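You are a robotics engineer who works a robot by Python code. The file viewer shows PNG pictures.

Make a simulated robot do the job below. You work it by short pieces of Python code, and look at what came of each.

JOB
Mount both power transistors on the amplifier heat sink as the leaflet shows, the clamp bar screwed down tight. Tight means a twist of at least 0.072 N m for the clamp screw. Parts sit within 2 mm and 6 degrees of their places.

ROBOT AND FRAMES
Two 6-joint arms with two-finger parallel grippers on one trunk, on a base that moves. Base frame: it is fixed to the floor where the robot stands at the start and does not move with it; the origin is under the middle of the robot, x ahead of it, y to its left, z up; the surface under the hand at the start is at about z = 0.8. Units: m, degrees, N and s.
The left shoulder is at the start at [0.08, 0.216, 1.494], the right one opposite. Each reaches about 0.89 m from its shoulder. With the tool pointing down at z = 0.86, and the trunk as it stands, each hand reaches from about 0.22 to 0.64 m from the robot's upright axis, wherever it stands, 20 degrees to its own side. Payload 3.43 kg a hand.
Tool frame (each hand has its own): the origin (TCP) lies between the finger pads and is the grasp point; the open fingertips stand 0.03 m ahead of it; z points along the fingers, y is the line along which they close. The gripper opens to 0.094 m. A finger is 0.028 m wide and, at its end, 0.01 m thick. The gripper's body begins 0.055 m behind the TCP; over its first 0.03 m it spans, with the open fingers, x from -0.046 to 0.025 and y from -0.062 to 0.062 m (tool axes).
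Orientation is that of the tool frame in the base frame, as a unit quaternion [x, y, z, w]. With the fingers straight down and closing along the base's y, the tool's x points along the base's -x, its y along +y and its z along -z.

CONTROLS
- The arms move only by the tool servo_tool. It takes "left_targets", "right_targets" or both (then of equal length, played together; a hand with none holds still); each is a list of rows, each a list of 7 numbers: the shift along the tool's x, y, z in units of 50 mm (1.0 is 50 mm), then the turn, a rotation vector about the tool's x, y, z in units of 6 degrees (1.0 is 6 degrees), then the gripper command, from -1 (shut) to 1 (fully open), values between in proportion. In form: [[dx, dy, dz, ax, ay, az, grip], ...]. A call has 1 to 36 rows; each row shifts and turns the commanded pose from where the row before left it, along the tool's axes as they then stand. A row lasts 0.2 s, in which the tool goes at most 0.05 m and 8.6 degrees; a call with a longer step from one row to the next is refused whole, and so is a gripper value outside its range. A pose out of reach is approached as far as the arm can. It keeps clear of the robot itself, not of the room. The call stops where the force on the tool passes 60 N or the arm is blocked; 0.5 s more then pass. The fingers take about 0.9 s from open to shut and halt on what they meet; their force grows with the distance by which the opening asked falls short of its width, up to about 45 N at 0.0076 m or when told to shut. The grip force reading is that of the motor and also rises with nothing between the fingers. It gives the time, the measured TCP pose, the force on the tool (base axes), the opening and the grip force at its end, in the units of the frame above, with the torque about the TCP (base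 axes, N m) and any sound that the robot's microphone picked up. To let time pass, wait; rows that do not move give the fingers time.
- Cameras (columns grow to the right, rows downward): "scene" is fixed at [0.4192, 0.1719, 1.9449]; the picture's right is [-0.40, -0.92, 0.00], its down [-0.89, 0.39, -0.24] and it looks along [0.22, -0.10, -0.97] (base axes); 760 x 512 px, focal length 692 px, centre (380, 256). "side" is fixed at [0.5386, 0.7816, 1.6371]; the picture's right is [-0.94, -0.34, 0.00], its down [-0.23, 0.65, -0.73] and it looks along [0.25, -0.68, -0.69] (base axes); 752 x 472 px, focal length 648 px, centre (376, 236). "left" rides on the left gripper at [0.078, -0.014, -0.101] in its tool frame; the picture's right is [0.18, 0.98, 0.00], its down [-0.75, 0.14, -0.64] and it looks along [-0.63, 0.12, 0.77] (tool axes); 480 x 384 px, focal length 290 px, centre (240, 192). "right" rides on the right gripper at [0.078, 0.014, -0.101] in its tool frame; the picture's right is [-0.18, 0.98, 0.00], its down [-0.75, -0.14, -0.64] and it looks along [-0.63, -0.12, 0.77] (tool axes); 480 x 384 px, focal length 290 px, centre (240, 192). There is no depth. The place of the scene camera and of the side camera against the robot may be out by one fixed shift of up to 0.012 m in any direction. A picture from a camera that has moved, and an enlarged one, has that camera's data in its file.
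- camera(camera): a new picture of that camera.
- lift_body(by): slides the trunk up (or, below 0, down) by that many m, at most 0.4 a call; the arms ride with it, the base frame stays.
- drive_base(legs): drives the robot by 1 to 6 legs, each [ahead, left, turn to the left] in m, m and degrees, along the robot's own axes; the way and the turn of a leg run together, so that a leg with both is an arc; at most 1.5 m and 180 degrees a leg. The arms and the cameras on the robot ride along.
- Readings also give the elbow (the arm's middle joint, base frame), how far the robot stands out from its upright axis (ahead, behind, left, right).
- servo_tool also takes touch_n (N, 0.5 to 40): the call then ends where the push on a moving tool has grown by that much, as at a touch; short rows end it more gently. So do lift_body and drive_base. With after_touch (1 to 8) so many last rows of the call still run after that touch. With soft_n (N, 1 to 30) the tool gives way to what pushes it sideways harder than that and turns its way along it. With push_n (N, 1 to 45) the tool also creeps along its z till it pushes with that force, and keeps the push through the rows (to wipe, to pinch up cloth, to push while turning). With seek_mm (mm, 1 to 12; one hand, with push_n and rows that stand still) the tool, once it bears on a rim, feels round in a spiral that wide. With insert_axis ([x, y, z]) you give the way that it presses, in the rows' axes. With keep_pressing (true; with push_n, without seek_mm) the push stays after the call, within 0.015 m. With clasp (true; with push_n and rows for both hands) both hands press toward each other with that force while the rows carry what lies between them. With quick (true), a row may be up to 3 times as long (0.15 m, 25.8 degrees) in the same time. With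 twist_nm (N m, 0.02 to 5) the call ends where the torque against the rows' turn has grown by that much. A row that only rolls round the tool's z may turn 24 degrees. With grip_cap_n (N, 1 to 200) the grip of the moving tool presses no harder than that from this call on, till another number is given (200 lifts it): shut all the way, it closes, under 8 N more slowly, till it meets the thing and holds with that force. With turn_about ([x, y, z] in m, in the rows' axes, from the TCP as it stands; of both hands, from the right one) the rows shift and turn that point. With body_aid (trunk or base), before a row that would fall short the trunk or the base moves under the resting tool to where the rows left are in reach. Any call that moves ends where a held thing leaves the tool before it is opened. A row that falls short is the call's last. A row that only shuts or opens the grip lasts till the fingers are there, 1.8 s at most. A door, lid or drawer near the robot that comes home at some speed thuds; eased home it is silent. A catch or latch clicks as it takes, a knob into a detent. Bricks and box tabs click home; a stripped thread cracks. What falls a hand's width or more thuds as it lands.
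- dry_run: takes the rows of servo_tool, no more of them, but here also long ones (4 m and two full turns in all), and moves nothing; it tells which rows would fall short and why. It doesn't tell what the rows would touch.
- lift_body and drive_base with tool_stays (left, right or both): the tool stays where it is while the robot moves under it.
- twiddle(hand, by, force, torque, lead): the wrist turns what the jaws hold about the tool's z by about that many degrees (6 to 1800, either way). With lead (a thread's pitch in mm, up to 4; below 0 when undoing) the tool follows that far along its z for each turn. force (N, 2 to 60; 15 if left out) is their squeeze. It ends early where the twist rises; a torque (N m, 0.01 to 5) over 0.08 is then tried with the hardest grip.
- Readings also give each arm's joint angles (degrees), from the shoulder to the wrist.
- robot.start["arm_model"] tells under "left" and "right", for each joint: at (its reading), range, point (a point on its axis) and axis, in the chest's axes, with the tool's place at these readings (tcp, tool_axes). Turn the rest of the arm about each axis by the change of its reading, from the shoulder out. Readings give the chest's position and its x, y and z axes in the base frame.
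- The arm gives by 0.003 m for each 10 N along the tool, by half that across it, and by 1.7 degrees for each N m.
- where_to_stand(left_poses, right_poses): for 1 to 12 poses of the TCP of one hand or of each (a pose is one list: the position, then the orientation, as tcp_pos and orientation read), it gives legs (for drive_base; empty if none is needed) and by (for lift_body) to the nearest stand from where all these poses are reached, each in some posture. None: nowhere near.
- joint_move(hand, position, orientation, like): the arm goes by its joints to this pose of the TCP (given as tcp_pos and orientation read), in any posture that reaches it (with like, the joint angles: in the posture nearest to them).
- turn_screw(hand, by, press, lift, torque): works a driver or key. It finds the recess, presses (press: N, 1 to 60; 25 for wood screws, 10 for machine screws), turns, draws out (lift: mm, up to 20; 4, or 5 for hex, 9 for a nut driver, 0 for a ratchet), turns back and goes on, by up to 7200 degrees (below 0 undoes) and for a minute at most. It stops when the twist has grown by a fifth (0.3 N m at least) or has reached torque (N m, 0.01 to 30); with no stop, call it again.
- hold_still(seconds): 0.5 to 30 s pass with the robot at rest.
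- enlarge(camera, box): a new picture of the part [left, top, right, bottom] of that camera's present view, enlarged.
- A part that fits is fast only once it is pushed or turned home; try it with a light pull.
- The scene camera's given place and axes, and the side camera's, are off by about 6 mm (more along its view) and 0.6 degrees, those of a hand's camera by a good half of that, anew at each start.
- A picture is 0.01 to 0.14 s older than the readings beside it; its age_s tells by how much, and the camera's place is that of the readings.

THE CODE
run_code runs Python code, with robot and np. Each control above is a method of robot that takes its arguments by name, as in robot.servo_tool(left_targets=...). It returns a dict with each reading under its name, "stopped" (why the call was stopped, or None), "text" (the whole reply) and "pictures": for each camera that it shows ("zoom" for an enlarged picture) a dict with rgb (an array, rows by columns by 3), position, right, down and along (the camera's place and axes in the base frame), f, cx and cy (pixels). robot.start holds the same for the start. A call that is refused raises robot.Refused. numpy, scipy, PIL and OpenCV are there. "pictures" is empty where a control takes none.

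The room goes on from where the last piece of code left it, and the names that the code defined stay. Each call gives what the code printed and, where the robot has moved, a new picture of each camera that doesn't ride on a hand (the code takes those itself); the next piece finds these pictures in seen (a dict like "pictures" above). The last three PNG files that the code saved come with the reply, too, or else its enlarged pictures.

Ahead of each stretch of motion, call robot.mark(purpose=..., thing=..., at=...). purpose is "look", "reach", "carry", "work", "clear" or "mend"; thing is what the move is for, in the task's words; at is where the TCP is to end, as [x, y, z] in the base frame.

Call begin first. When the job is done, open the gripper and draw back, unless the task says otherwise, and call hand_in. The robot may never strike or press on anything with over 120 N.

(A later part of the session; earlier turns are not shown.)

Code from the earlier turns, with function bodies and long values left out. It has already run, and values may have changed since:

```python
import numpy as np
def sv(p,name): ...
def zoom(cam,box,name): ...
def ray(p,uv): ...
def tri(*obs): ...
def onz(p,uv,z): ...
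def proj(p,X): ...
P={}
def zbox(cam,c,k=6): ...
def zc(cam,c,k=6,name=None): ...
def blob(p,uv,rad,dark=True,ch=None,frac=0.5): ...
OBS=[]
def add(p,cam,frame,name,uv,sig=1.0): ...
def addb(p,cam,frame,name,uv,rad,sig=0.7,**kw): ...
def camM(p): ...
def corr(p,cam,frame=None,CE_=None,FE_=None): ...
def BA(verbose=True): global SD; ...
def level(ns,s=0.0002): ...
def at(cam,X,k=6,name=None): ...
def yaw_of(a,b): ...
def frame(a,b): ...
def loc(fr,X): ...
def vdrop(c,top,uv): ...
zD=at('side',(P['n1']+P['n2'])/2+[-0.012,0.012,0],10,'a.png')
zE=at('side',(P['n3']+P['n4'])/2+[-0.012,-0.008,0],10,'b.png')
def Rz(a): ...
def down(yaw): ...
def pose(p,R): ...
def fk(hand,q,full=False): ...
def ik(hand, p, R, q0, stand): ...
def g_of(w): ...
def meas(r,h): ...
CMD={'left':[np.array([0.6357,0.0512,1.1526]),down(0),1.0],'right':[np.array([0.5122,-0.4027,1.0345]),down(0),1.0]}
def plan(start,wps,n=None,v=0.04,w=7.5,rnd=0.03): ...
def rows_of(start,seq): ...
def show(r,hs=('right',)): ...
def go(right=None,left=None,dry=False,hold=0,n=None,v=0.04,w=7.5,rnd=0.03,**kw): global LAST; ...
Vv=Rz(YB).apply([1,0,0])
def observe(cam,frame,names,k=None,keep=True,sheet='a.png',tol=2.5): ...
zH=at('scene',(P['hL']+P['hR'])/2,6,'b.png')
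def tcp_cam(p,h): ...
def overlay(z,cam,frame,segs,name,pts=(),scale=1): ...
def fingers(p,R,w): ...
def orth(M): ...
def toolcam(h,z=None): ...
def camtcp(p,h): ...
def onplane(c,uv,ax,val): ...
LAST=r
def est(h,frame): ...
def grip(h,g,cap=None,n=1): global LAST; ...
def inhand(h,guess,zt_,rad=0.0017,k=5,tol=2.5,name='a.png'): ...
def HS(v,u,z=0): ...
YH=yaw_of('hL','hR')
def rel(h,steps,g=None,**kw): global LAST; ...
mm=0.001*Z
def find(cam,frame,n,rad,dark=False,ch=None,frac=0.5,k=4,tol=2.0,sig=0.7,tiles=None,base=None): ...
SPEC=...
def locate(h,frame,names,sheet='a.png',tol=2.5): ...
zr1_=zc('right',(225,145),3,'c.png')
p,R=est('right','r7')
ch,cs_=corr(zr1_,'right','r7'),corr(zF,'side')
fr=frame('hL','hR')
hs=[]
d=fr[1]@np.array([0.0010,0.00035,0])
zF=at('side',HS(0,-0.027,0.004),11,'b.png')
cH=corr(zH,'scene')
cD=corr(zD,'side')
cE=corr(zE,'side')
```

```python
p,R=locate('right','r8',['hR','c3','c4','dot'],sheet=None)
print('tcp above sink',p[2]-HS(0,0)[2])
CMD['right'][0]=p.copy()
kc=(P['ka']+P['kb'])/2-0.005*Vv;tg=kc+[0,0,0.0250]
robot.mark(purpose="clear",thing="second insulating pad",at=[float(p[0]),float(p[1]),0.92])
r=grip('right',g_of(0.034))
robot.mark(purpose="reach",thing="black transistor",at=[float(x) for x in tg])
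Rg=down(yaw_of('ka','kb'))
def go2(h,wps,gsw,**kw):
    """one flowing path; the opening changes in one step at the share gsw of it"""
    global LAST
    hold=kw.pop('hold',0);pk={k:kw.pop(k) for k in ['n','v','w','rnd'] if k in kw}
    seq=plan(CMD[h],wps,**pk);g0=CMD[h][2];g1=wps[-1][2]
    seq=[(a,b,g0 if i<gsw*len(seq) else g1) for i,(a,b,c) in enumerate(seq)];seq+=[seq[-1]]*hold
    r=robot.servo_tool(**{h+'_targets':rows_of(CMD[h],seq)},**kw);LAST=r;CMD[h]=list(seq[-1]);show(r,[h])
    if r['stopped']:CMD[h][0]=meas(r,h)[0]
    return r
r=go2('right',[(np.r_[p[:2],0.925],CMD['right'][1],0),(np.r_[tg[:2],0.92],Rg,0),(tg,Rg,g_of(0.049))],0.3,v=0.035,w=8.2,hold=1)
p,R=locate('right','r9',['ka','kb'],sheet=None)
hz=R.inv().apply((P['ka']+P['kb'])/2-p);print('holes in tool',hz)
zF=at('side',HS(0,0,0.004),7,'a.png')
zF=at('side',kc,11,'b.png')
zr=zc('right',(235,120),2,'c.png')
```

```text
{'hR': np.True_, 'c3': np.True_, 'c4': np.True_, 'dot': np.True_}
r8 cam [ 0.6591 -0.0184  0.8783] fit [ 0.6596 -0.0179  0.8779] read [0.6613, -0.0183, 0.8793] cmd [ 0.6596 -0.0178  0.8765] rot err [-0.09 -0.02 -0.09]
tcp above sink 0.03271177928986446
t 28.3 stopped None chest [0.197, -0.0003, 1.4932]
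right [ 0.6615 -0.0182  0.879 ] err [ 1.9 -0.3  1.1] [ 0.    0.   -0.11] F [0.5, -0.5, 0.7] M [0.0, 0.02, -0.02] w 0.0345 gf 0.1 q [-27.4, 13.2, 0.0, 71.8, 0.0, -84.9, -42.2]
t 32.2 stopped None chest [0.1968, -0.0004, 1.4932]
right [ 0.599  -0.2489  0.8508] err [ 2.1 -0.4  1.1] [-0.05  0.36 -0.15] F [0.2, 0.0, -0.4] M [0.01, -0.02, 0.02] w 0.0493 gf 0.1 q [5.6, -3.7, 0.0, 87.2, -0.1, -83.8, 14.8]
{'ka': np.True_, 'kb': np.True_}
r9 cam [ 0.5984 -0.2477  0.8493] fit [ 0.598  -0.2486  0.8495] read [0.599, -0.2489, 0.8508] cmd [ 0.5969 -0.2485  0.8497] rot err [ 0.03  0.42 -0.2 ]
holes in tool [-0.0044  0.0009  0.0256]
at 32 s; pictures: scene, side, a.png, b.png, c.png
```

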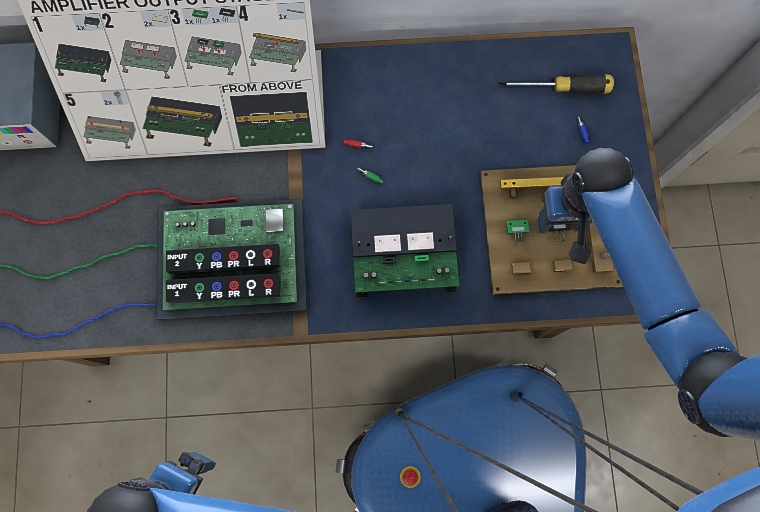

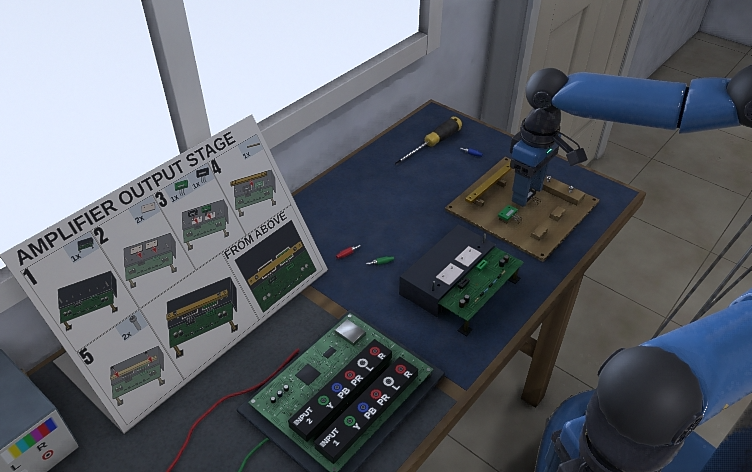

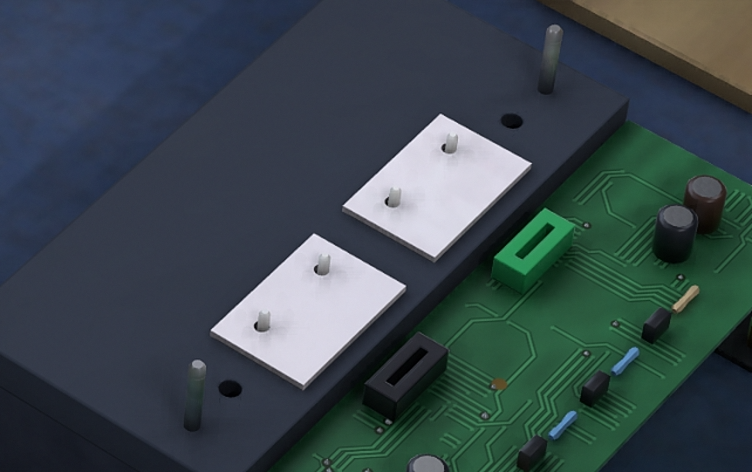

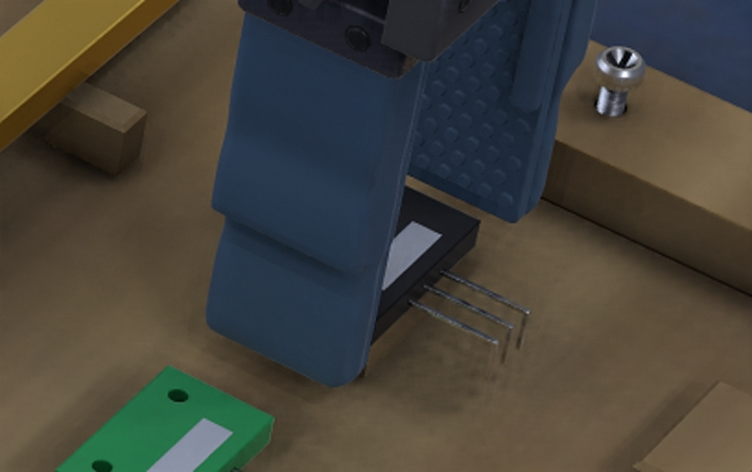

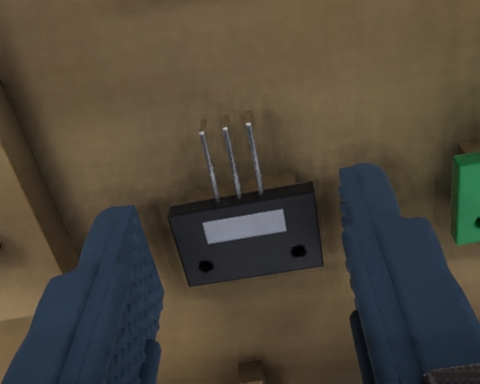

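```python
r=grip('right',-1,15)
assert 0.033<r['right_gripper_width']<0.038
H=inhand('right',[hz+[0,0.0122,0],hz+[0,-0.0122,0]],hz[2],name=None)
hc=(H[0]+H[1])/2
Rp=down(YH)
tg=HS(0.0050,0.0268,0.0180)-Rp.apply(hc)
CMD['right'][0]=p.copy();p0=p
robot.mark(purpose="carry",thing="black transistor",at=[float(x) for x in tg-[0,0,0.0105]])
r=go(right=[(np.r_[p0[:2],0.935],CMD['right'][1],-1),(np.r_[tg[:2],0.935],Rp,-1),(tg,Rp,-1)],v=0.035,rnd=0.03,hold=1)
p,R=locate('right','r10',['hL','c1','c2','c3','dot'])
zF=at('side',HS(-0.01,0.027,0.008),11,'b.png')
zr1_=zc('right',(235,110),2.5,'c.png')
H=inhand('right',H,hz[2],name=None)
fr=frame('hL','hR');print([loc(fr,p+R.apply(x)) for x in H])
```

```text
t 34.0 stopped None chest [0.1969, -0.0003, 1.4932]
right [ 0.5995 -0.2488  0.851 ] err [ 2.6 -0.3  1.3] [-0.05  0.36 -0.15] F [0.4, 0.5, 0.9] M [-0.02, 0.0, 0.0] w 0.0363 gf 13.2 q [5.6, -3.7, 0.0, 87.2, -0.1, -83.8, 14.8]
in hand [array([-3.77, 12.18, 25.59]), array([ -3.79, -12.04,  25.59])] dist 24.21497154404962
t 37.3 stopped None chest [0.1971, -0.0006, 1.4932]
right [0.6806 0.034  0.8902] err [1.1 0.5 2.1] [0.13 0.09 0.02] F [0.1, -0.1, -0.7] M [0.01, 0.0, -0.04] w 0.0363 gf 13.1 q [-31.8, 20.9, 0.0, 62.5, 0.2, -83.4, 52.1]
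{'hL': np.False_, 'c1': None, 'c2': np.True_, 'c3': np.True_, 'dot': np.True_}
r10 cam [0.6797 0.0344 0.8886] fit [0.6798 0.0344 0.8884] read [0.6806, 0.034, 0.8902] cmd [0.6795 0.0335 0.8881] rot err [ 0.12  0.14 -0.14]
in hand [array([-3.93, 12.17, 25.59]), array([ -3.85, -12.11,  25.59])] dist 24.2843068848351
[array([ 5.1, 39.9, 18.1]), array([ 5. , 15.6, 18.1])]
at 37 s; pictures: scene, side, a.png, b.png, c.png
```

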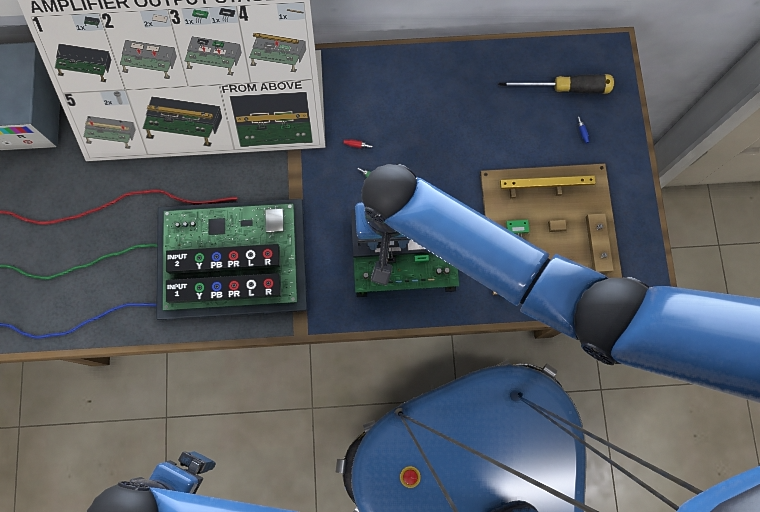

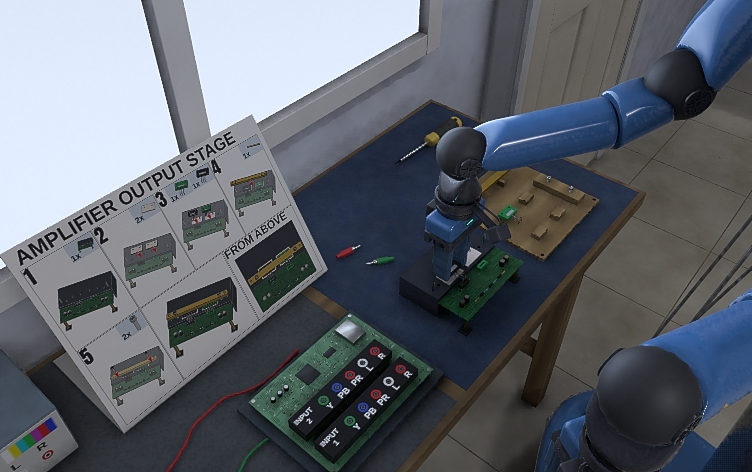

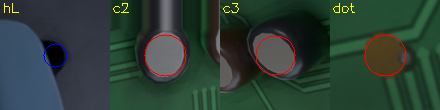

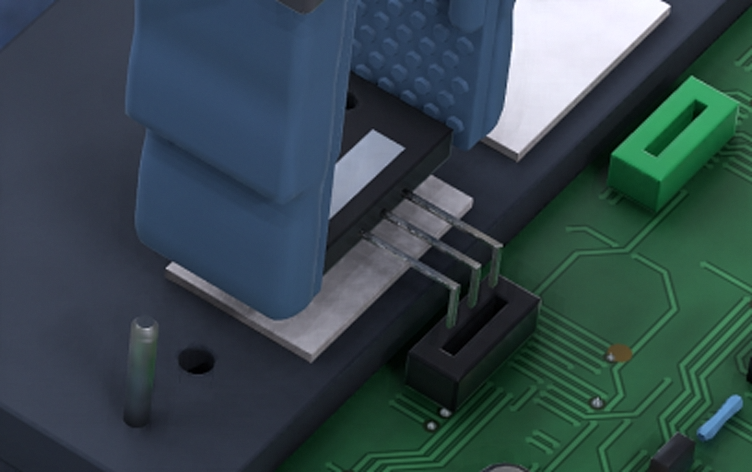

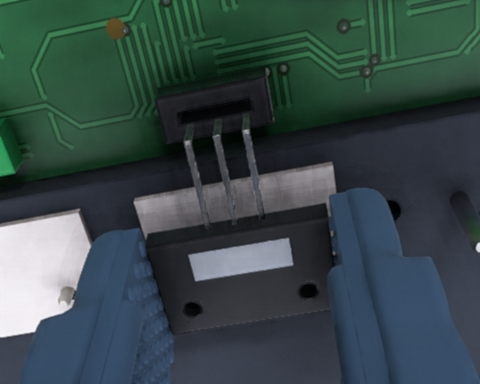

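```python
add(zr1_,'right','r10','n3',(65.5,299),1.2)
BA();p,R=est('right','r10')
ch,cs_=corr(zr1_,'right','r10'),corr(zF,'side');fr=frame('hL','hR')
for n,a,b in [('lab far R',(194.5,280),(373,129)),('lab near R',(189.5,254),(405,146.5)),('tipL',(247,115),(451,326)),('tipM',(219,121.5),(472,305)),('tipR',(190,128),(494,285)),('corner near R',(147,245),(451,130))]:
    x,e=tri((ch,a),(cs_,b));print(n,loc(fr,x),e,(R.inv().apply(x-p)*1000).round(2))
print([loc(fr,p+R.apply(x)) for x in H])
print('slot',[loc(fr,onz(ch,uv,fr[0][2]+0.0011)) for uv in [(178,114),(249,102),(252,112),(180,124)]])
print({k:loc(fr,P[k]) for k in ['n1','n2','n3','n4']},p[2]-HS(0,0)[2])
```

```text
rms 0.390984438381821
 out right r10 n3 [-1.5209  4.3019]
scene [ 2.7 -0.5 -0.4] [-0.19  0.29  0.06] sd [3.9 3.7 2.4]
side [ 0.6 -4.3  0.3] [ 0.02 -0.12 -0.15] sd [2.1 2.2 2.6]
left [4.  0.5 2.1] [ 0.07  0.93 -0.07] sd [0.2 0.7 0.9]
right [0.8 2.7 1.1] [0.06 0.23 0.07] sd [0.2 0.7 0.9]
r4 [ 0.15  0.62 -0.87] [-0.01 -0.01 -0.02]
r5 [ 0.05 -0.34  0.88] [0.01 0.   0.  ]
r6 [-0.25  0.98  0.29] [0.04 0.01 0.02]
r7 [-0.49  0.02  0.32] [ 0.01  0.02 -0.04]
r8 [ 0.54  0.46 -0.43] [ 0.01 -0.02  0.03]
r9 [-0.25 -0.86  0.24] [-0.03  0.01 -0.02]
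r10 cam [0.6797 0.0344 0.8886] fit [0.6797 0.0344 0.8887] read [0.6806, 0.034, 0.8902] cmd [0.6795 0.0335 0.8881] rot err [ 0.12  0.12 -0.14]
lab far R [-1.1 17.4 17.6] [np.float64(0.22), np.float64(0.22)] [  2.17 -10.29  26.4 ]
lab near R [-7.3 18.  18.4] [np.float64(0.29), np.float64(0.29)] [ 8.44 -9.73 25.6 ]
tipL [-27.7  33.5   6. ] [np.float64(0.09), np.float64(0.09)] [28.87  5.61 38.01]
tipM [-27.6  28.    6.1] [np.float64(0.02), np.float64(0.02)] [28.75  0.13 37.93]
tipR [-27.5  22.2   5.8] [np.float64(0.12), np.float64(0.12)] [28.6  -5.65 38.26]
corner near R [-10.4  10.2  17.8] [np.float64(0.37), np.float64(0.37)] [ 11.5  -17.54  26.17]
[array([ 5.1, 39.9, 18.4]), array([ 5. , 15.6, 18.3])]
slot [array([-28.9,  19.9,   1.1]), array([-28.6,  34. ,   1.1]), array([-26.6,  34.2,   1.1]), array([-27. ,  19.8,   1.1])]
{'n1': array([ 5.2, 39.1,  6.9]), 'n2': array([ 5.1, 14.6,  7. ]), 'n3': array([  5. , -14.8,   6.8]), 'n4': array([  5.3, -39.5,   6.9])} 0.04396357462624556
at 37 s; pictures: none, as the robot has not moved
```

```python
OBS[:]=[o for o in OBS if not(o['frame']=='r10' and o['name']=='n3')]
BA(False);p,R=est('right','r10');CMD['right'][0]=p.copy();fr=frame('hL','hR')
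d=fr[1]@np.array([0.0,-0.00085,0])
r=rel('right',[d-1.2*mm,-1.8*mm,-1.8*mm,-1.6*mm,-1.5*mm,-1.3*mm,-1*mm,-0.8*mm,-0.6*mm,-0.5*mm,-0.5*mm],touch_n=4)
p,R=locate('right','r11',['c1','c2','c3','dot'],sheet=None)
H2=inhand('right',H,hz[2],name=None)
fr=frame('hL','hR');print([loc(fr,p+R.apply(x)) for x in H2])
zF=at('side',HS(-0.01,0.027,0.004),11,'b.png')
zr1_=zc('right',(235,110),2.5,'c.png')
```

```text
r10 cam [0.6797 0.0344 0.8886] fit [0.6798 0.0344 0.8884] read [0.6806, 0.034, 0.8902] cmd [0.6795 0.0335 0.8881] rot err [ 0.12  0.14 -0.14]
t 39.7 stopped stopped in row 10 (right hand): the force on the tool changed by as much as was asked; the commanded pose now lies on the row's line, as far along as the tool got chest [0.197, -0.0003, 1.4932]
right [0.6805 0.0332 0.8808] err [ 1.  -0.4  5. ] [0.13 0.09 0.02] F [0.2, 0.2, 1.0] M [-0.02, 0.02, -0.01] w 0.0363 gf 13.6 q [-31.8, 21.2, 0.0, 60.3, 0.2, -81.6, 52.1]
{'c1': np.True_, 'c2': np.True_, 'c3': np.True_, 'dot': np.True_}
r11 cam [0.6786 0.0329 0.8795] fit [0.679  0.0335 0.8793] read [0.6805, 0.0332, 0.8808] cmd [0.6796 0.033  0.8801] rot err [ 0.23  0.11 -0.13]
in hand [array([-4.4 , 12.12, 25.59]), array([ -4.42, -12.27,  25.59])] dist 24.392477424216118
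[array([ 5.4, 39. ,  8.5]), array([ 5.3, 14.6,  8.5])]
at 40 s; pictures: scene, side, b.png, c.png
```

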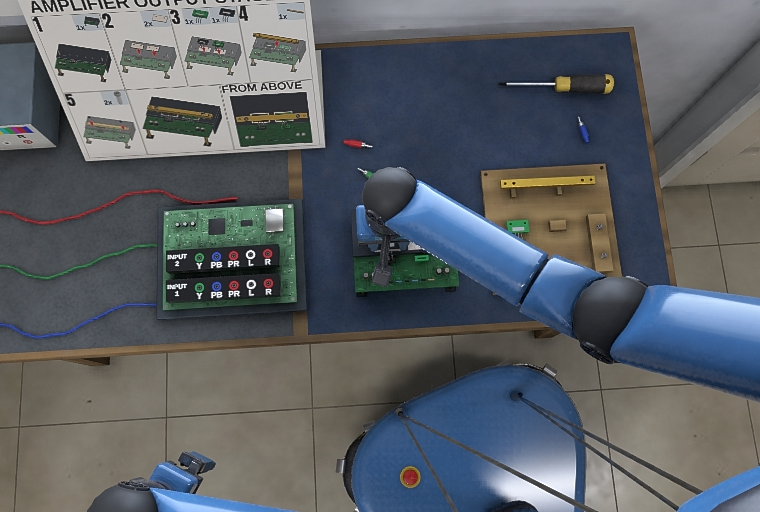

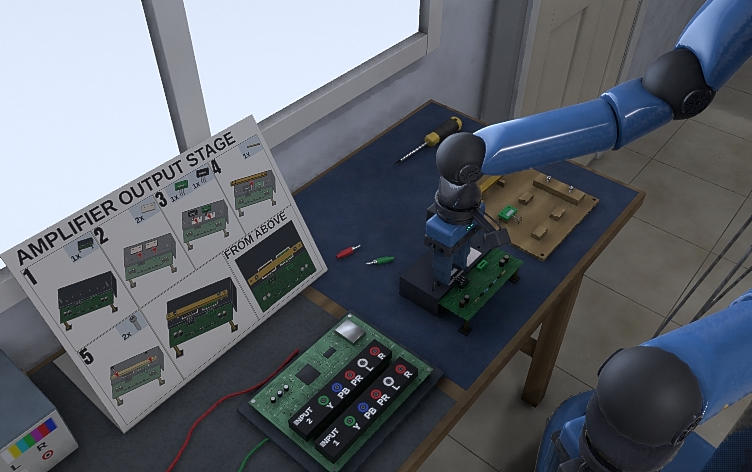

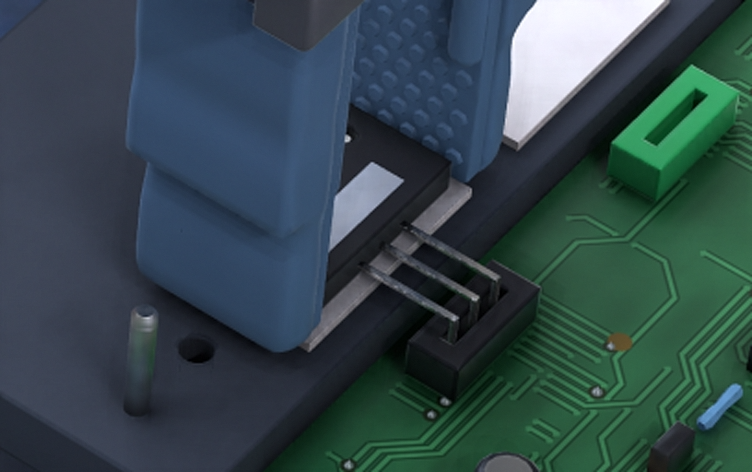

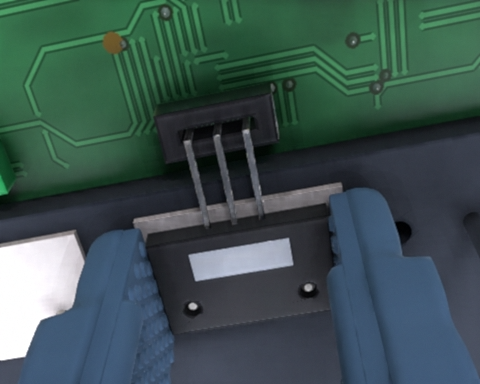

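```python
CMD['right'][0]=p.copy()
gc=(P['ga']+P['gb'])/2-0.005*Vv;tg=gc+[0,0,0.0255]
robot.mark(purpose="clear",thing="black transistor",at=[float(p[0]),float(p[1]),0.92])
r=grip('right',g_of(0.043))
robot.mark(purpose="reach",thing="green transistor",at=[float(x) for x in tg])
Rg=down(yaw_of('ga','gb'))
r=go2('right',[(np.r_[p[:2],0.925],CMD['right'][1],0),(np.r_[tg[:2],0.925],Rg,0),(tg,Rg,g_of(0.049))],0.3,v=0.035,hold=1)
p,R=locate('right','r12',['ga','gb'],sheet=None)
hz=R.inv().apply((P['ga']+P['gb'])/2-p);print('holes in tool',hz)
zF=at('side',HS(-0.005,0.02,0.004),10,'a.png')
zS=at('scene',HS(-0.005,0.0,0.004),8,'b.png')
zr=zc('right',(235,120),2,'c.png')
```

```text
t 40.5 stopped None chest [0.1969, -0.0003, 1.4932]
right [0.6786 0.0324 0.8794] err [-0.4 -1.1  0.1] [0.02 0.11 0.02] F [0.2, 0.3, -0.7] M [-0.04, -0.03, 0.03] w 0.0429 gf 0.1 q [-31.8, 20.9, 0.0, 60.6, 0.2, -81.7, 52.1]
t 43.5 stopped None chest [0.1968, -0.0003, 1.4932]
right [ 0.6215 -0.182   0.8505] err [-0.2 -0.1  0.7] [ 0.25  0.07 -0.1 ] F [-1.1, 0.4, 0.0] M [-0.01, -0.04, -0.01] w 0.0492 gf 0.0 q [-5.5, -0.1, 0.0, 83.2, 0.2, -83.2, 25.8]
{'ga': np.True_, 'gb': np.True_}
r12 cam [ 0.6221 -0.182   0.8501] fit [ 0.6215 -0.1823  0.8499] read [0.6215, -0.182, 0.8505] cmd [ 0.6217 -0.1819  0.8498] rot err [ 0.13  0.11 -0.19]
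holes in tool [-0.0052  0.0005  0.0257]
at 43 s; pictures: scene, side, a.png, b.png, c.png
```

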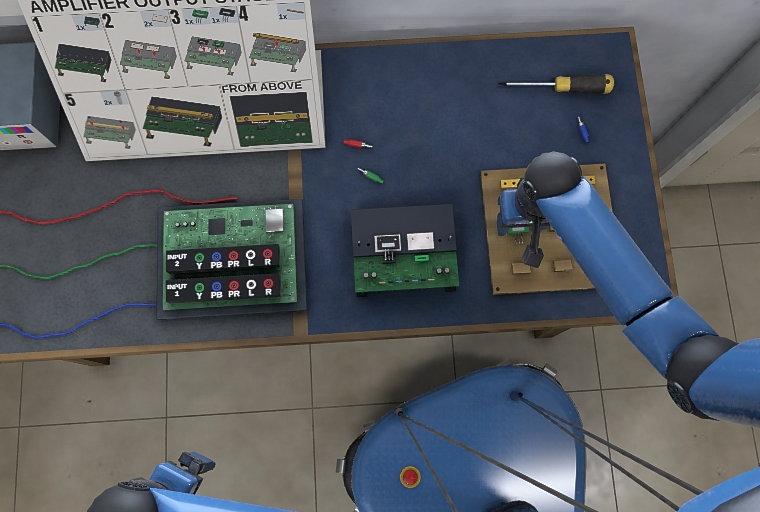

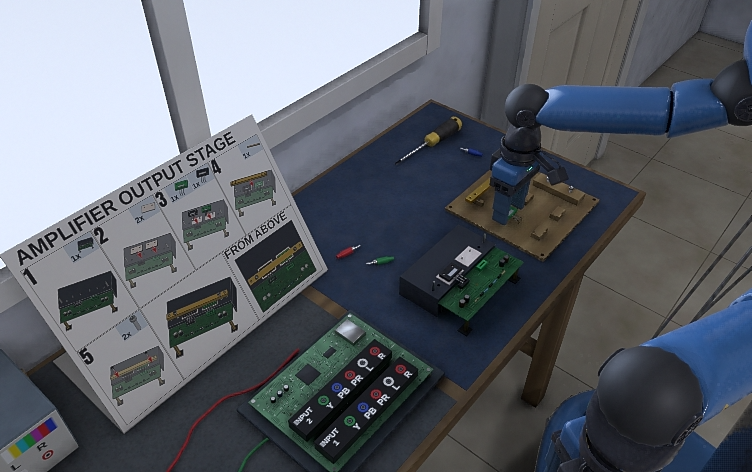

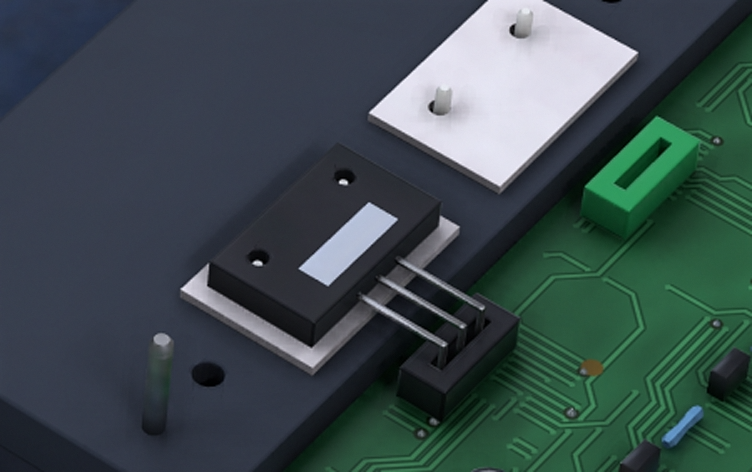

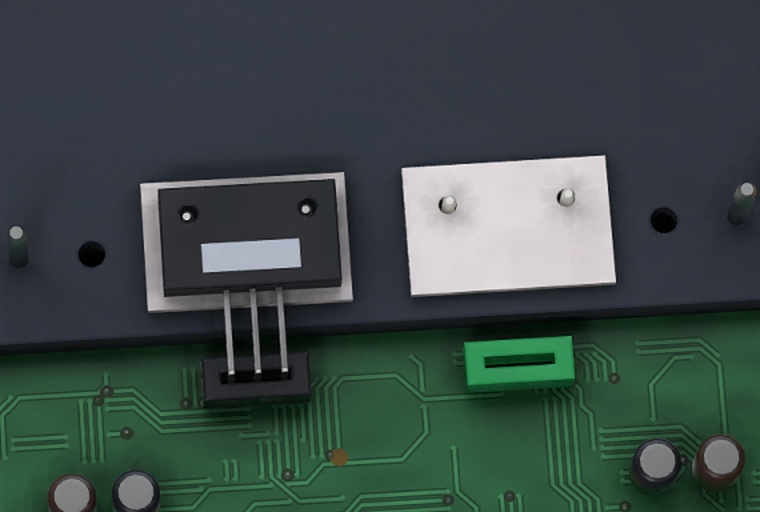

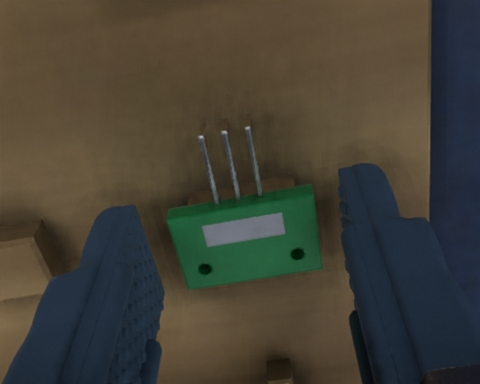

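```python
cF,cS=corr(zF,'side'),corr(zS,'scene');fr=frame('hL','hR')
for n,a,b in [('lab nl',(203.5,272.5),(332,285)),('lab nr',(301.5,266.5),(398,219)),('lab fl',(201.5,244),(299,268)),('lab fr',(299.5,238.5),(366,203)),('pad nl',(149.5,311.5),(313.5,370.5)),('pad2 nl',(412.5,295),(499,189))]:
    x,e=tri((cS,a),(cF,b));print(n,loc(fr,x),e)
r=grip('right',-1,15)
assert 0.033<r['right_gripper_width']<0.038
H=inhand('right',[hz+[0,0.0122,0],hz+[0,-0.0122,0]],hz[2],name=None)
hc=(H[0]+H[1])/2
tg=HS(0.0051,-0.0272-0.0004,0.0178)-Rp.apply(hc)
CMD['right'][0]=p.copy();p0=p
robot.mark(purpose="carry",thing="green transistor",at=[float(x) for x in tg-[0,0,0.010]])
r=go(right=[(np.r_[p0[:2],0.935],CMD['right'][1],-1),(np.r_[tg[:2],0.935],Rp,-1),(tg,Rp,-1)],v=0.035,rnd=0.03,hold=1)
p,R=locate('right','r13',['c2','c3','c4','dot'])
zF=at('side',HS(-0.01,-0.027,0.008),11,'b.png')
zr1_=zc('right',(235,110),2.5,'c.png')
H=inhand('right',H,hz[2],name=None)
fr=frame('hL','hR');print([loc(fr,p+R.apply(x)) for x in H])
```

```text
lab nl [-7.8 36.5  8.7] [np.float64(0.23), np.float64(0.23)]
lab nr [-7.3 16.5  8. ] [np.float64(0.02), np.float64(0.02)]
lab fl [-1.4 36.5  8.3] [np.float64(0.0), np.float64(0.0)]
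lab fr [-1.1 16.5  7.6] [np.float64(0.22), np.float64(0.22)]
pad nl [-13.2  47.9   1.1] [np.float64(0.05), np.float64(0.05)]
pad2 nl [-12.9  -6.1   1.1] [np.float64(0.03), np.float64(0.03)]
t 45.0 stopped None chest [0.197, -0.0003, 1.4932]
right [ 0.6234 -0.182   0.8504] err [ 1.7 -0.1  0.6] [ 0.13  0.09 -0.1 ] F [-0.2, 0.2, 0.6] M [0.02, 0.03, 0.01] w 0.0362 gf 13.0 q [-5.5, 0.0, 0.0, 83.1, 0.2, -83.2, 25.8]
in hand [array([-4.49, 12.2 , 25.65]), array([ -4.51, -12.16,  25.65])] dist 24.36027350779553
t 47.7 stopped None chest [0.197, -0.0001, 1.4932]
right [ 0.6616 -0.0171  0.8892] err [1.8 0.3 0.7] [0.13 0.09 0.02] F [0.7, -0.1, 0.4] M [-0.06, -0.02, 0.0] w 0.0362 gf 13.1 q [-27.2, 12.9, 0.0, 73.9, 0.2, -86.9, 47.5]
{'c2': None, 'c3': np.True_, 'c4': np.True_, 'dot': np.True_}
r13 cam [ 0.6605 -0.018   0.888 ] fit [ 0.6602 -0.018   0.888 ] read [0.6616, -0.0171, 0.8892] cmd [ 0.6598 -0.0174  0.8885] rot err [ 0.26  0.17 -0.07]
in hand [array([-4.48, 12.23, 25.65]), array([ -4.47, -12.14,  25.65])] dist 24.360808650445225
[array([  5.5, -15.8,  17.4]), array([  5.5, -40.1,  17.3])]
at 48 s; pictures: scene, side, a.png, b.png, c.png
```

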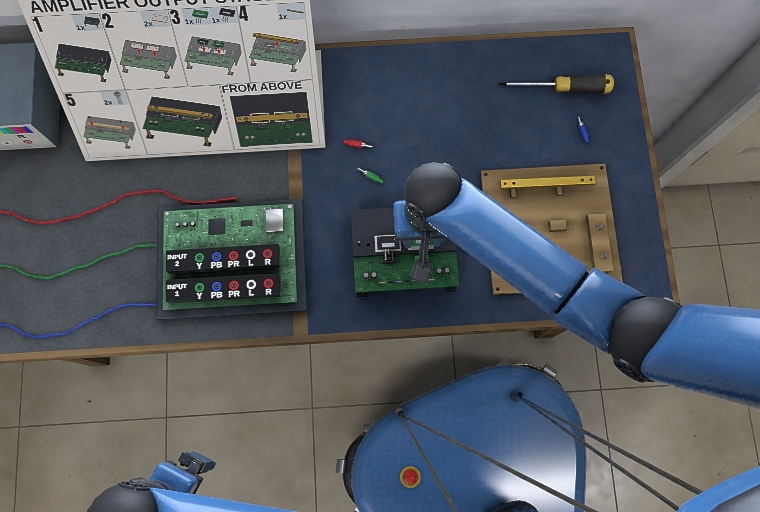

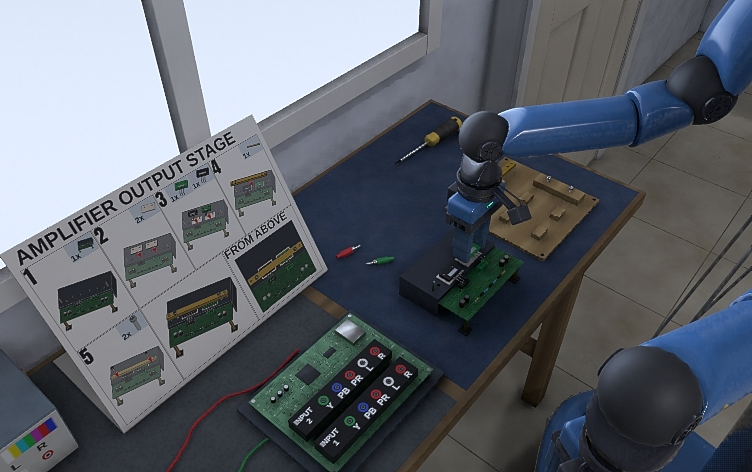

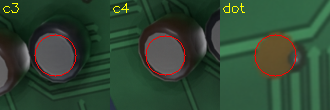

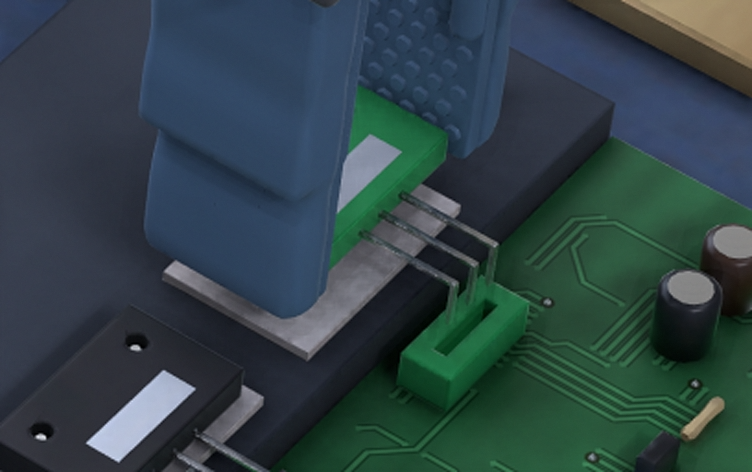

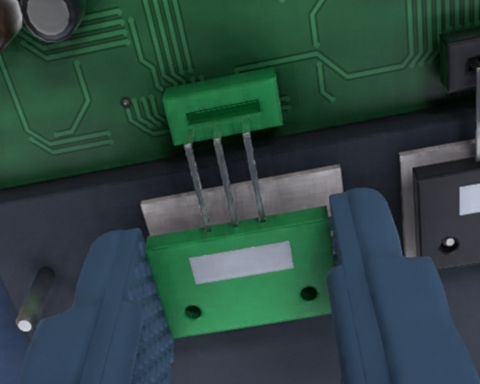

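```python
add(zr1_,'right','r13','dR',blob(zr1_,(25,326),5.5,dark=False,frac=0.65)[0],0.7);print(OBS[-1]['uv'])
add(zr1_,'right','r13','n2',blob(zr1_,(450,242),3.8,dark=False,frac=0.6)[0],0.7);print(OBS[-1]['uv'])
BA(False);p,R=est('right','r13');fr=frame('hL','hR')
hw=[p+R.apply(x) for x in H];d=(P['n3']+P['n4']-hw[0]-hw[1])/2;d[2]=0;d-=0.0001*Vv;print([loc(fr,x) for x in hw],d@fr[1]*1000)
assert np.linalg.norm(d)<0.0015
CMD['right'][0]=p.copy()
r=rel('right',[d-1.2*mm,-1.8*mm,-1.8*mm,-1.6*mm,-1.2*mm,-1.0*mm,-0.7*mm,-0.5*mm,-0.5*mm,-0.5*mm],touch_n=4)
p,R=locate('right','r14',['c3','c4','dot'],sheet=None)
fr=frame('hL','hR');print([loc(fr,p+R.apply(x)) for x in H])
zF=at('side',HS(-0.01,-0.027,0.004),11,'b.png')
zr1_=zc('right',(235,110),2.5,'c.png')
```

```text
[ 24.7934 325.8558]
[450.1136 242.0418]
r13 cam [ 0.6605 -0.018   0.888 ] fit [ 0.6602 -0.0181  0.8879] read [0.6616, -0.0171, 0.8892] cmd [ 0.6598 -0.0174  0.8885] rot err [ 0.27  0.18 -0.09]
[array([  5.6, -15.8,  17.3]), array([  5.5, -40.2,  17.2])] [-0.4562  0.8347  0.    ]
t 50.5 stopped stopped in row 10 (right hand): the force on the tool changed by as much as was asked; the commanded pose now lies on the row's line, as far along as the tool got chest [0.1969, -0.0003, 1.4932]
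right [ 0.6602 -0.0175  0.8808] err [ 0.1 -0.4  3.7] [0.13 0.09 0.02] F [0.5, 0.4, 0.5] M [0.02, -0.02, 0.04] w 0.0362 gf 13.4 q [-27.4, 13.2, 0.0, 71.9, 0.2, -85.1, 47.7]
{'c3': np.True_, 'c4': np.True_, 'dot': np.True_}
r14 cam [ 0.6595 -0.0175  0.8786] fit [ 0.6595 -0.017   0.8787] read [0.6602, -0.0175, 0.8808] cmd [ 0.6599 -0.0175  0.8797] rot err [ 0.27  0.22 -0.1 ]
[array([  4.5, -15.1,   8. ]), array([  4.4, -39.4,   7.9])]
at 50 s; pictures: scene, side, b.png, c.png
```

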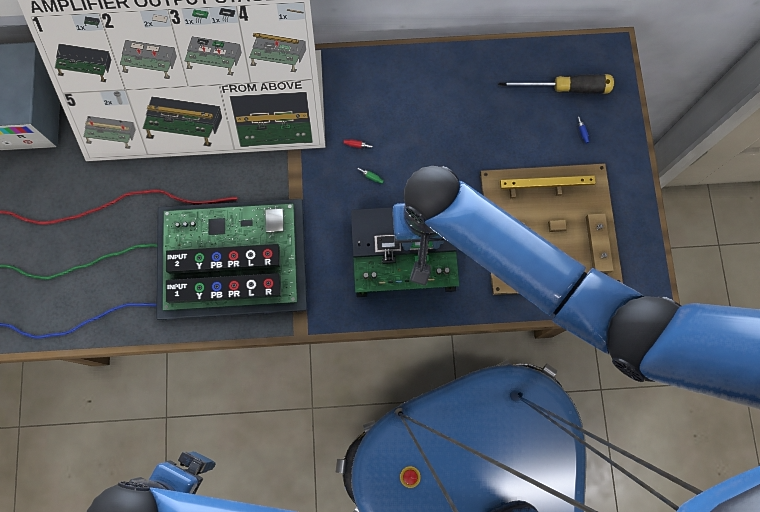

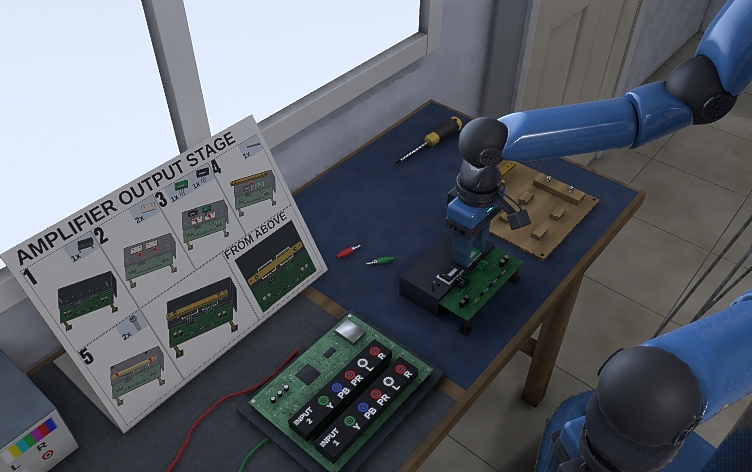

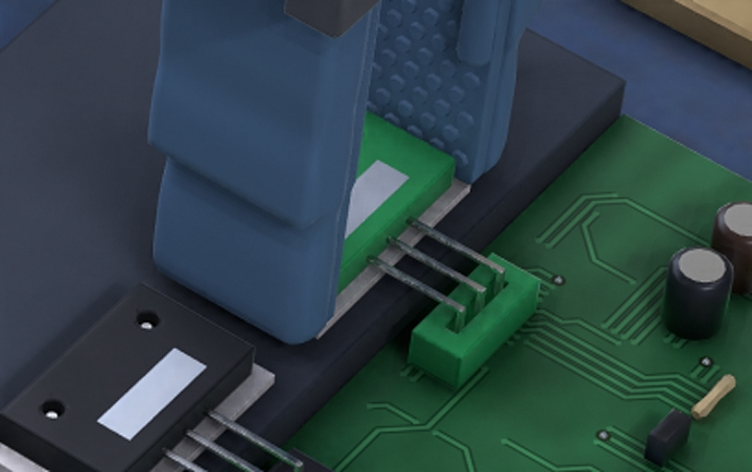

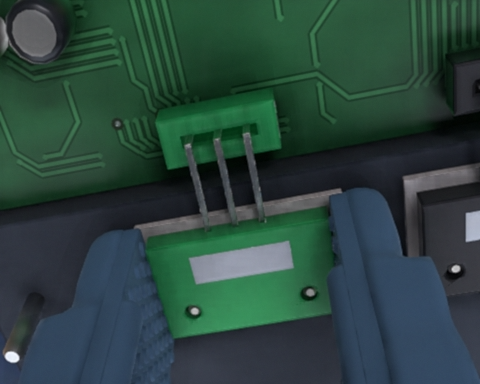

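```python
zF=at('side',P['b2'],12,'a.png');zS=at('scene',(P['b1']+P['b4'])/2,6,'b.png')
print(yaw_of('b1','b4'),P['b1'],P['b4'],[loc(frame('b1','b4'),P[k]) for k in ['b1','b2','b3','b4']])
```

```text
-21.00522121121429 [ 0.6985 -0.1953  0.8262] [ 0.6455 -0.3335  0.8261] [array([ 0. , 74.1,  0. ]), array([-0. , 59.1,  0. ]), array([ -0., -59.,  -0.]), array([  0. , -74.1,  -0. ])]
at 50 s; pictures: a.png, b.png
```

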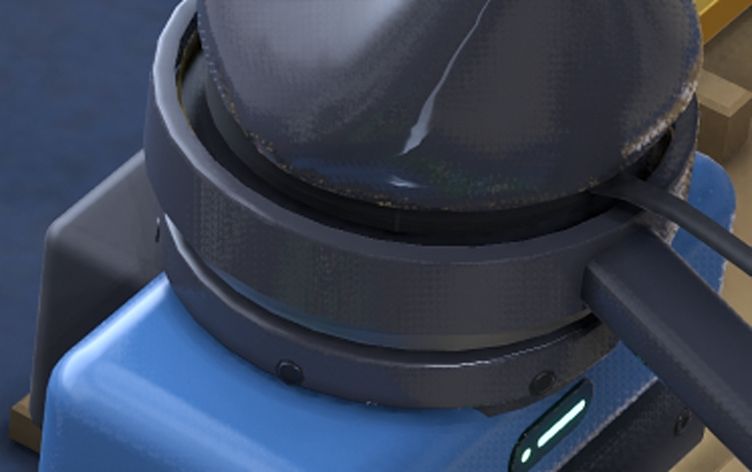

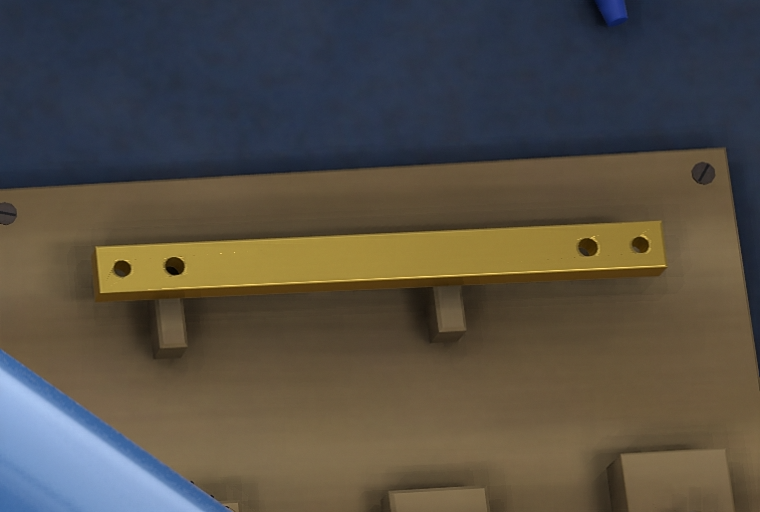

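```python
CMD['right'][0]=(p+np.array([0.6599,-0.0175,0.8790]))/2
bc=(P['b1']+P['b4'])/2;tg=bc+[0,0,0.0238]
robot.mark(purpose="clear",thing="green transistor",at=[float(p[0]),float(p[1]),0.92])
r=grip('right',g_of(0.042))
robot.mark(purpose="reach",thing="clamp bar",at=[float(x) for x in tg])
Rg=down(yaw_of('b1','b4')+90);p0=CMD['right'][0]
r=go2('right',[(np.r_[p0[:2],0.925],CMD['right'][1],0),(np.r_[tg[:2],0.92],Rg,0),(tg,Rg,g_of(0.028))],0.35,v=0.035,w=8.2,hold=1)
p,R=locate('right','r15',['b3','b4','b2','b1','t1','t2'],sheet=None)
print('bar in tool',[R.inv().apply(P[k]-p) for k in['b1','b4']])
zF=at('side',bc+[0,0.01,0],7,'a.png')
zS=at('scene',HS(-0.005,0.0,0.004),8,'b.png')
zr=robot.camera(camera='right')['pictures']['right'];sv(zr,'c.png')
```

```text
t 51.2 stopped None chest [0.1971, -0.0002, 1.4932]
right [ 0.6603 -0.0175  0.8804] err [ 0.6 -0.2  1.6] [0.13 0.09 0.02] F [0.4, 0.0, 0.6] M [0.01, 0.03, 0.01] w 0.0423 gf 0.0 q [-27.4, 13.2, 0.0, 71.8, 0.2, -85.1, 47.7]
t 55.7 stopped None chest [0.1971, -0.0004, 1.4932]
right [ 0.6733 -0.2654  0.8505] err [ 1.3 -1.   0.5] [-0.06  0.09 -0.02] F [-0.5, 0.4, -0.3] M [-0.01, -0.01, 0.0] w 0.0332 gf 0.1 q [6.8, 8.4, 0.0, 72.9, -0.1, -81.3, -75.9]
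{'b3': np.True_, 'b4': None, 'b2': np.False_, 'b1': np.False_, 't1': np.True_, 't2': None}
r15 cam [ 0.6716 -0.264   0.8498] fit [ 0.6725 -0.2647  0.8491] read [0.6733, -0.2654, 0.8505] cmd [ 0.672  -0.2644  0.85  ] rot err [-0.17 -0.09 -0.3 ]
bar in tool [array([-0.0742,  0.0013,  0.0224]), array([0.0741, 0.0004, 0.0228])]
at 56 s; pictures: scene, side, a.png, b.png, c.png
```

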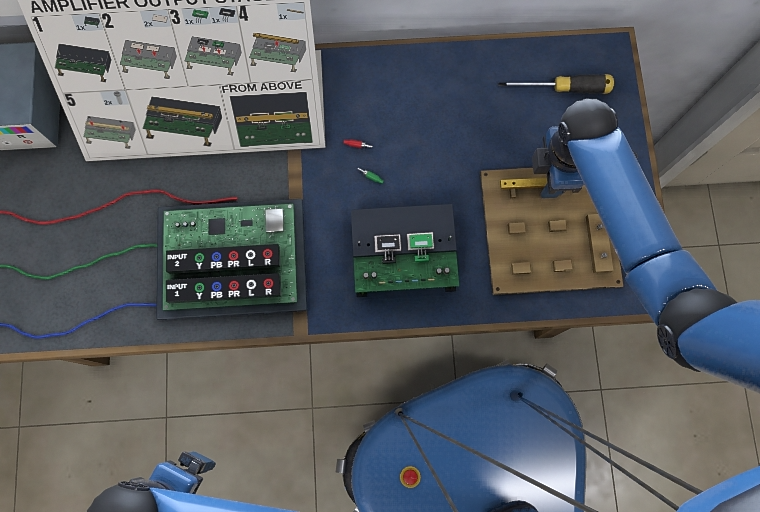

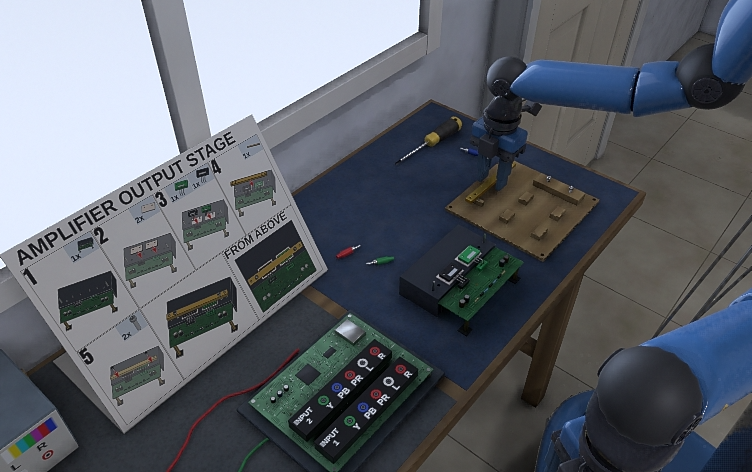

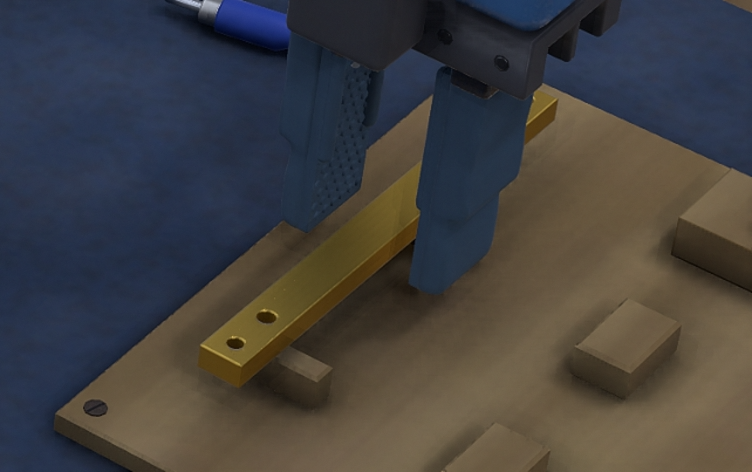

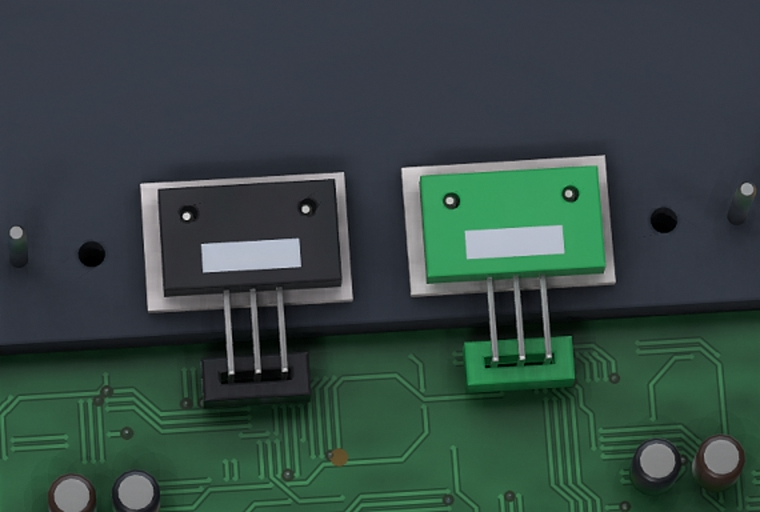

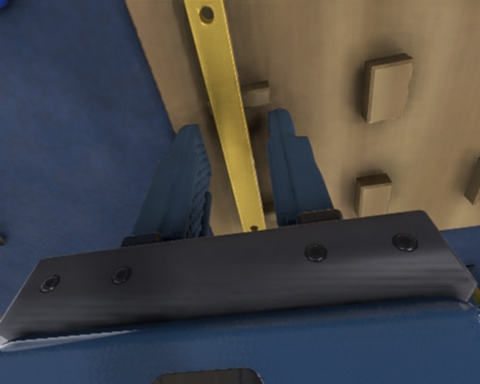

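```python
OBS[:]=[o for o in OBS if not(o['frame']=='r15' and o['name']=='t1')]
BA(False);p,R=est('right','r15');bz=R.inv().apply(P['b3']-p);print(bz)
r=grip('right',-1,25)
assert 0.010<r['right_gripper_width']<0.015
Hb=inhand('right',[np.array([0.059,0,bz[2]])],bz[2],rad=0.0026,name=None)
hc=np.array([Hb[0][0]-0.059,0,bz[2]])
Rp=down(YH+90+0.1)
tg=HS(-0.0003,-0.0001,0.0330)-Rp.apply(hc)
p0=CMD['right'][0]
robot.mark(purpose="carry",thing="clamp bar",at=[float(x) for x in tg-[0,0,0.017]])
r=go(right=[(np.r_[p0[:2],0.94],CMD['right'][1],-1),(np.r_[tg[:2],0.94],Rp,-1),(tg,Rp,-1)],v=0.033,rnd=0.03,hold=1)
p,R=locate('right','r16',['c3','c4','dot'],sheet=None)
Hb=inhand('right',Hb,bz[2],rad=0.0026,name=None)
zF=at('side',HS(0,0.062,0.022),11,'a.png')
zS=at('scene',HS(0,0.062,0.022),11,'b.png')
zr1_=zc('right',(220,60),3,'c.png')
```

```text
r15 cam [ 0.6716 -0.264   0.8498] fit [ 0.6717 -0.264   0.8498] read [0.6733, -0.2654, 0.8505] cmd [ 0.672  -0.2644  0.85  ] rot err [-0.12 -0.08 -0.05]
[ 0.0592 -0.0003  0.0238]
t 56.9 stopped None chest [0.1969, -0.0003, 1.4932]
right [ 0.6729 -0.265   0.8508] err [ 0.9 -0.6  0.8] [-0.06  0.09 -0.02] F [-0.3, -0.2, 0.7] M [-0.02, -0.03, -0.01] w 0.0133 gf 25.7 q [6.8, 8.4, 0.0, 73.1, -0.1, -81.4, -75.9]
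in hand [array([59.55,  0.21, 23.77])] dist 0.0
t 60.4 stopped None chest [0.1972, -0.0003, 1.4932]
right [0.6687 0.0099 0.9042] err [-0.   0.7  2.4] [ 0.13 -0.19 -0.3 ] F [0.2, -0.3, -1.2] M [0.0, 0.0, -0.01] w 0.0132 gf 26.0 q [-29.9, 15.9, 0.0, 72.5, 0.1, -88.1, -39.6]
{'c3': None, 'c4': None, 'dot': np.True_}
r16 cam [0.668  0.01   0.9024] fit [0.6681 0.0093 0.9021] read [0.6687, 0.0099, 0.9042] cmd [0.6687 0.0092 0.9018] rot err [ 0.14 -0.16 -0.31]
in hand [array([59.26, -0.04, 23.77])] dist 0.0
at 60 s; pictures: scene, side, a.png, b.png, c.png
```

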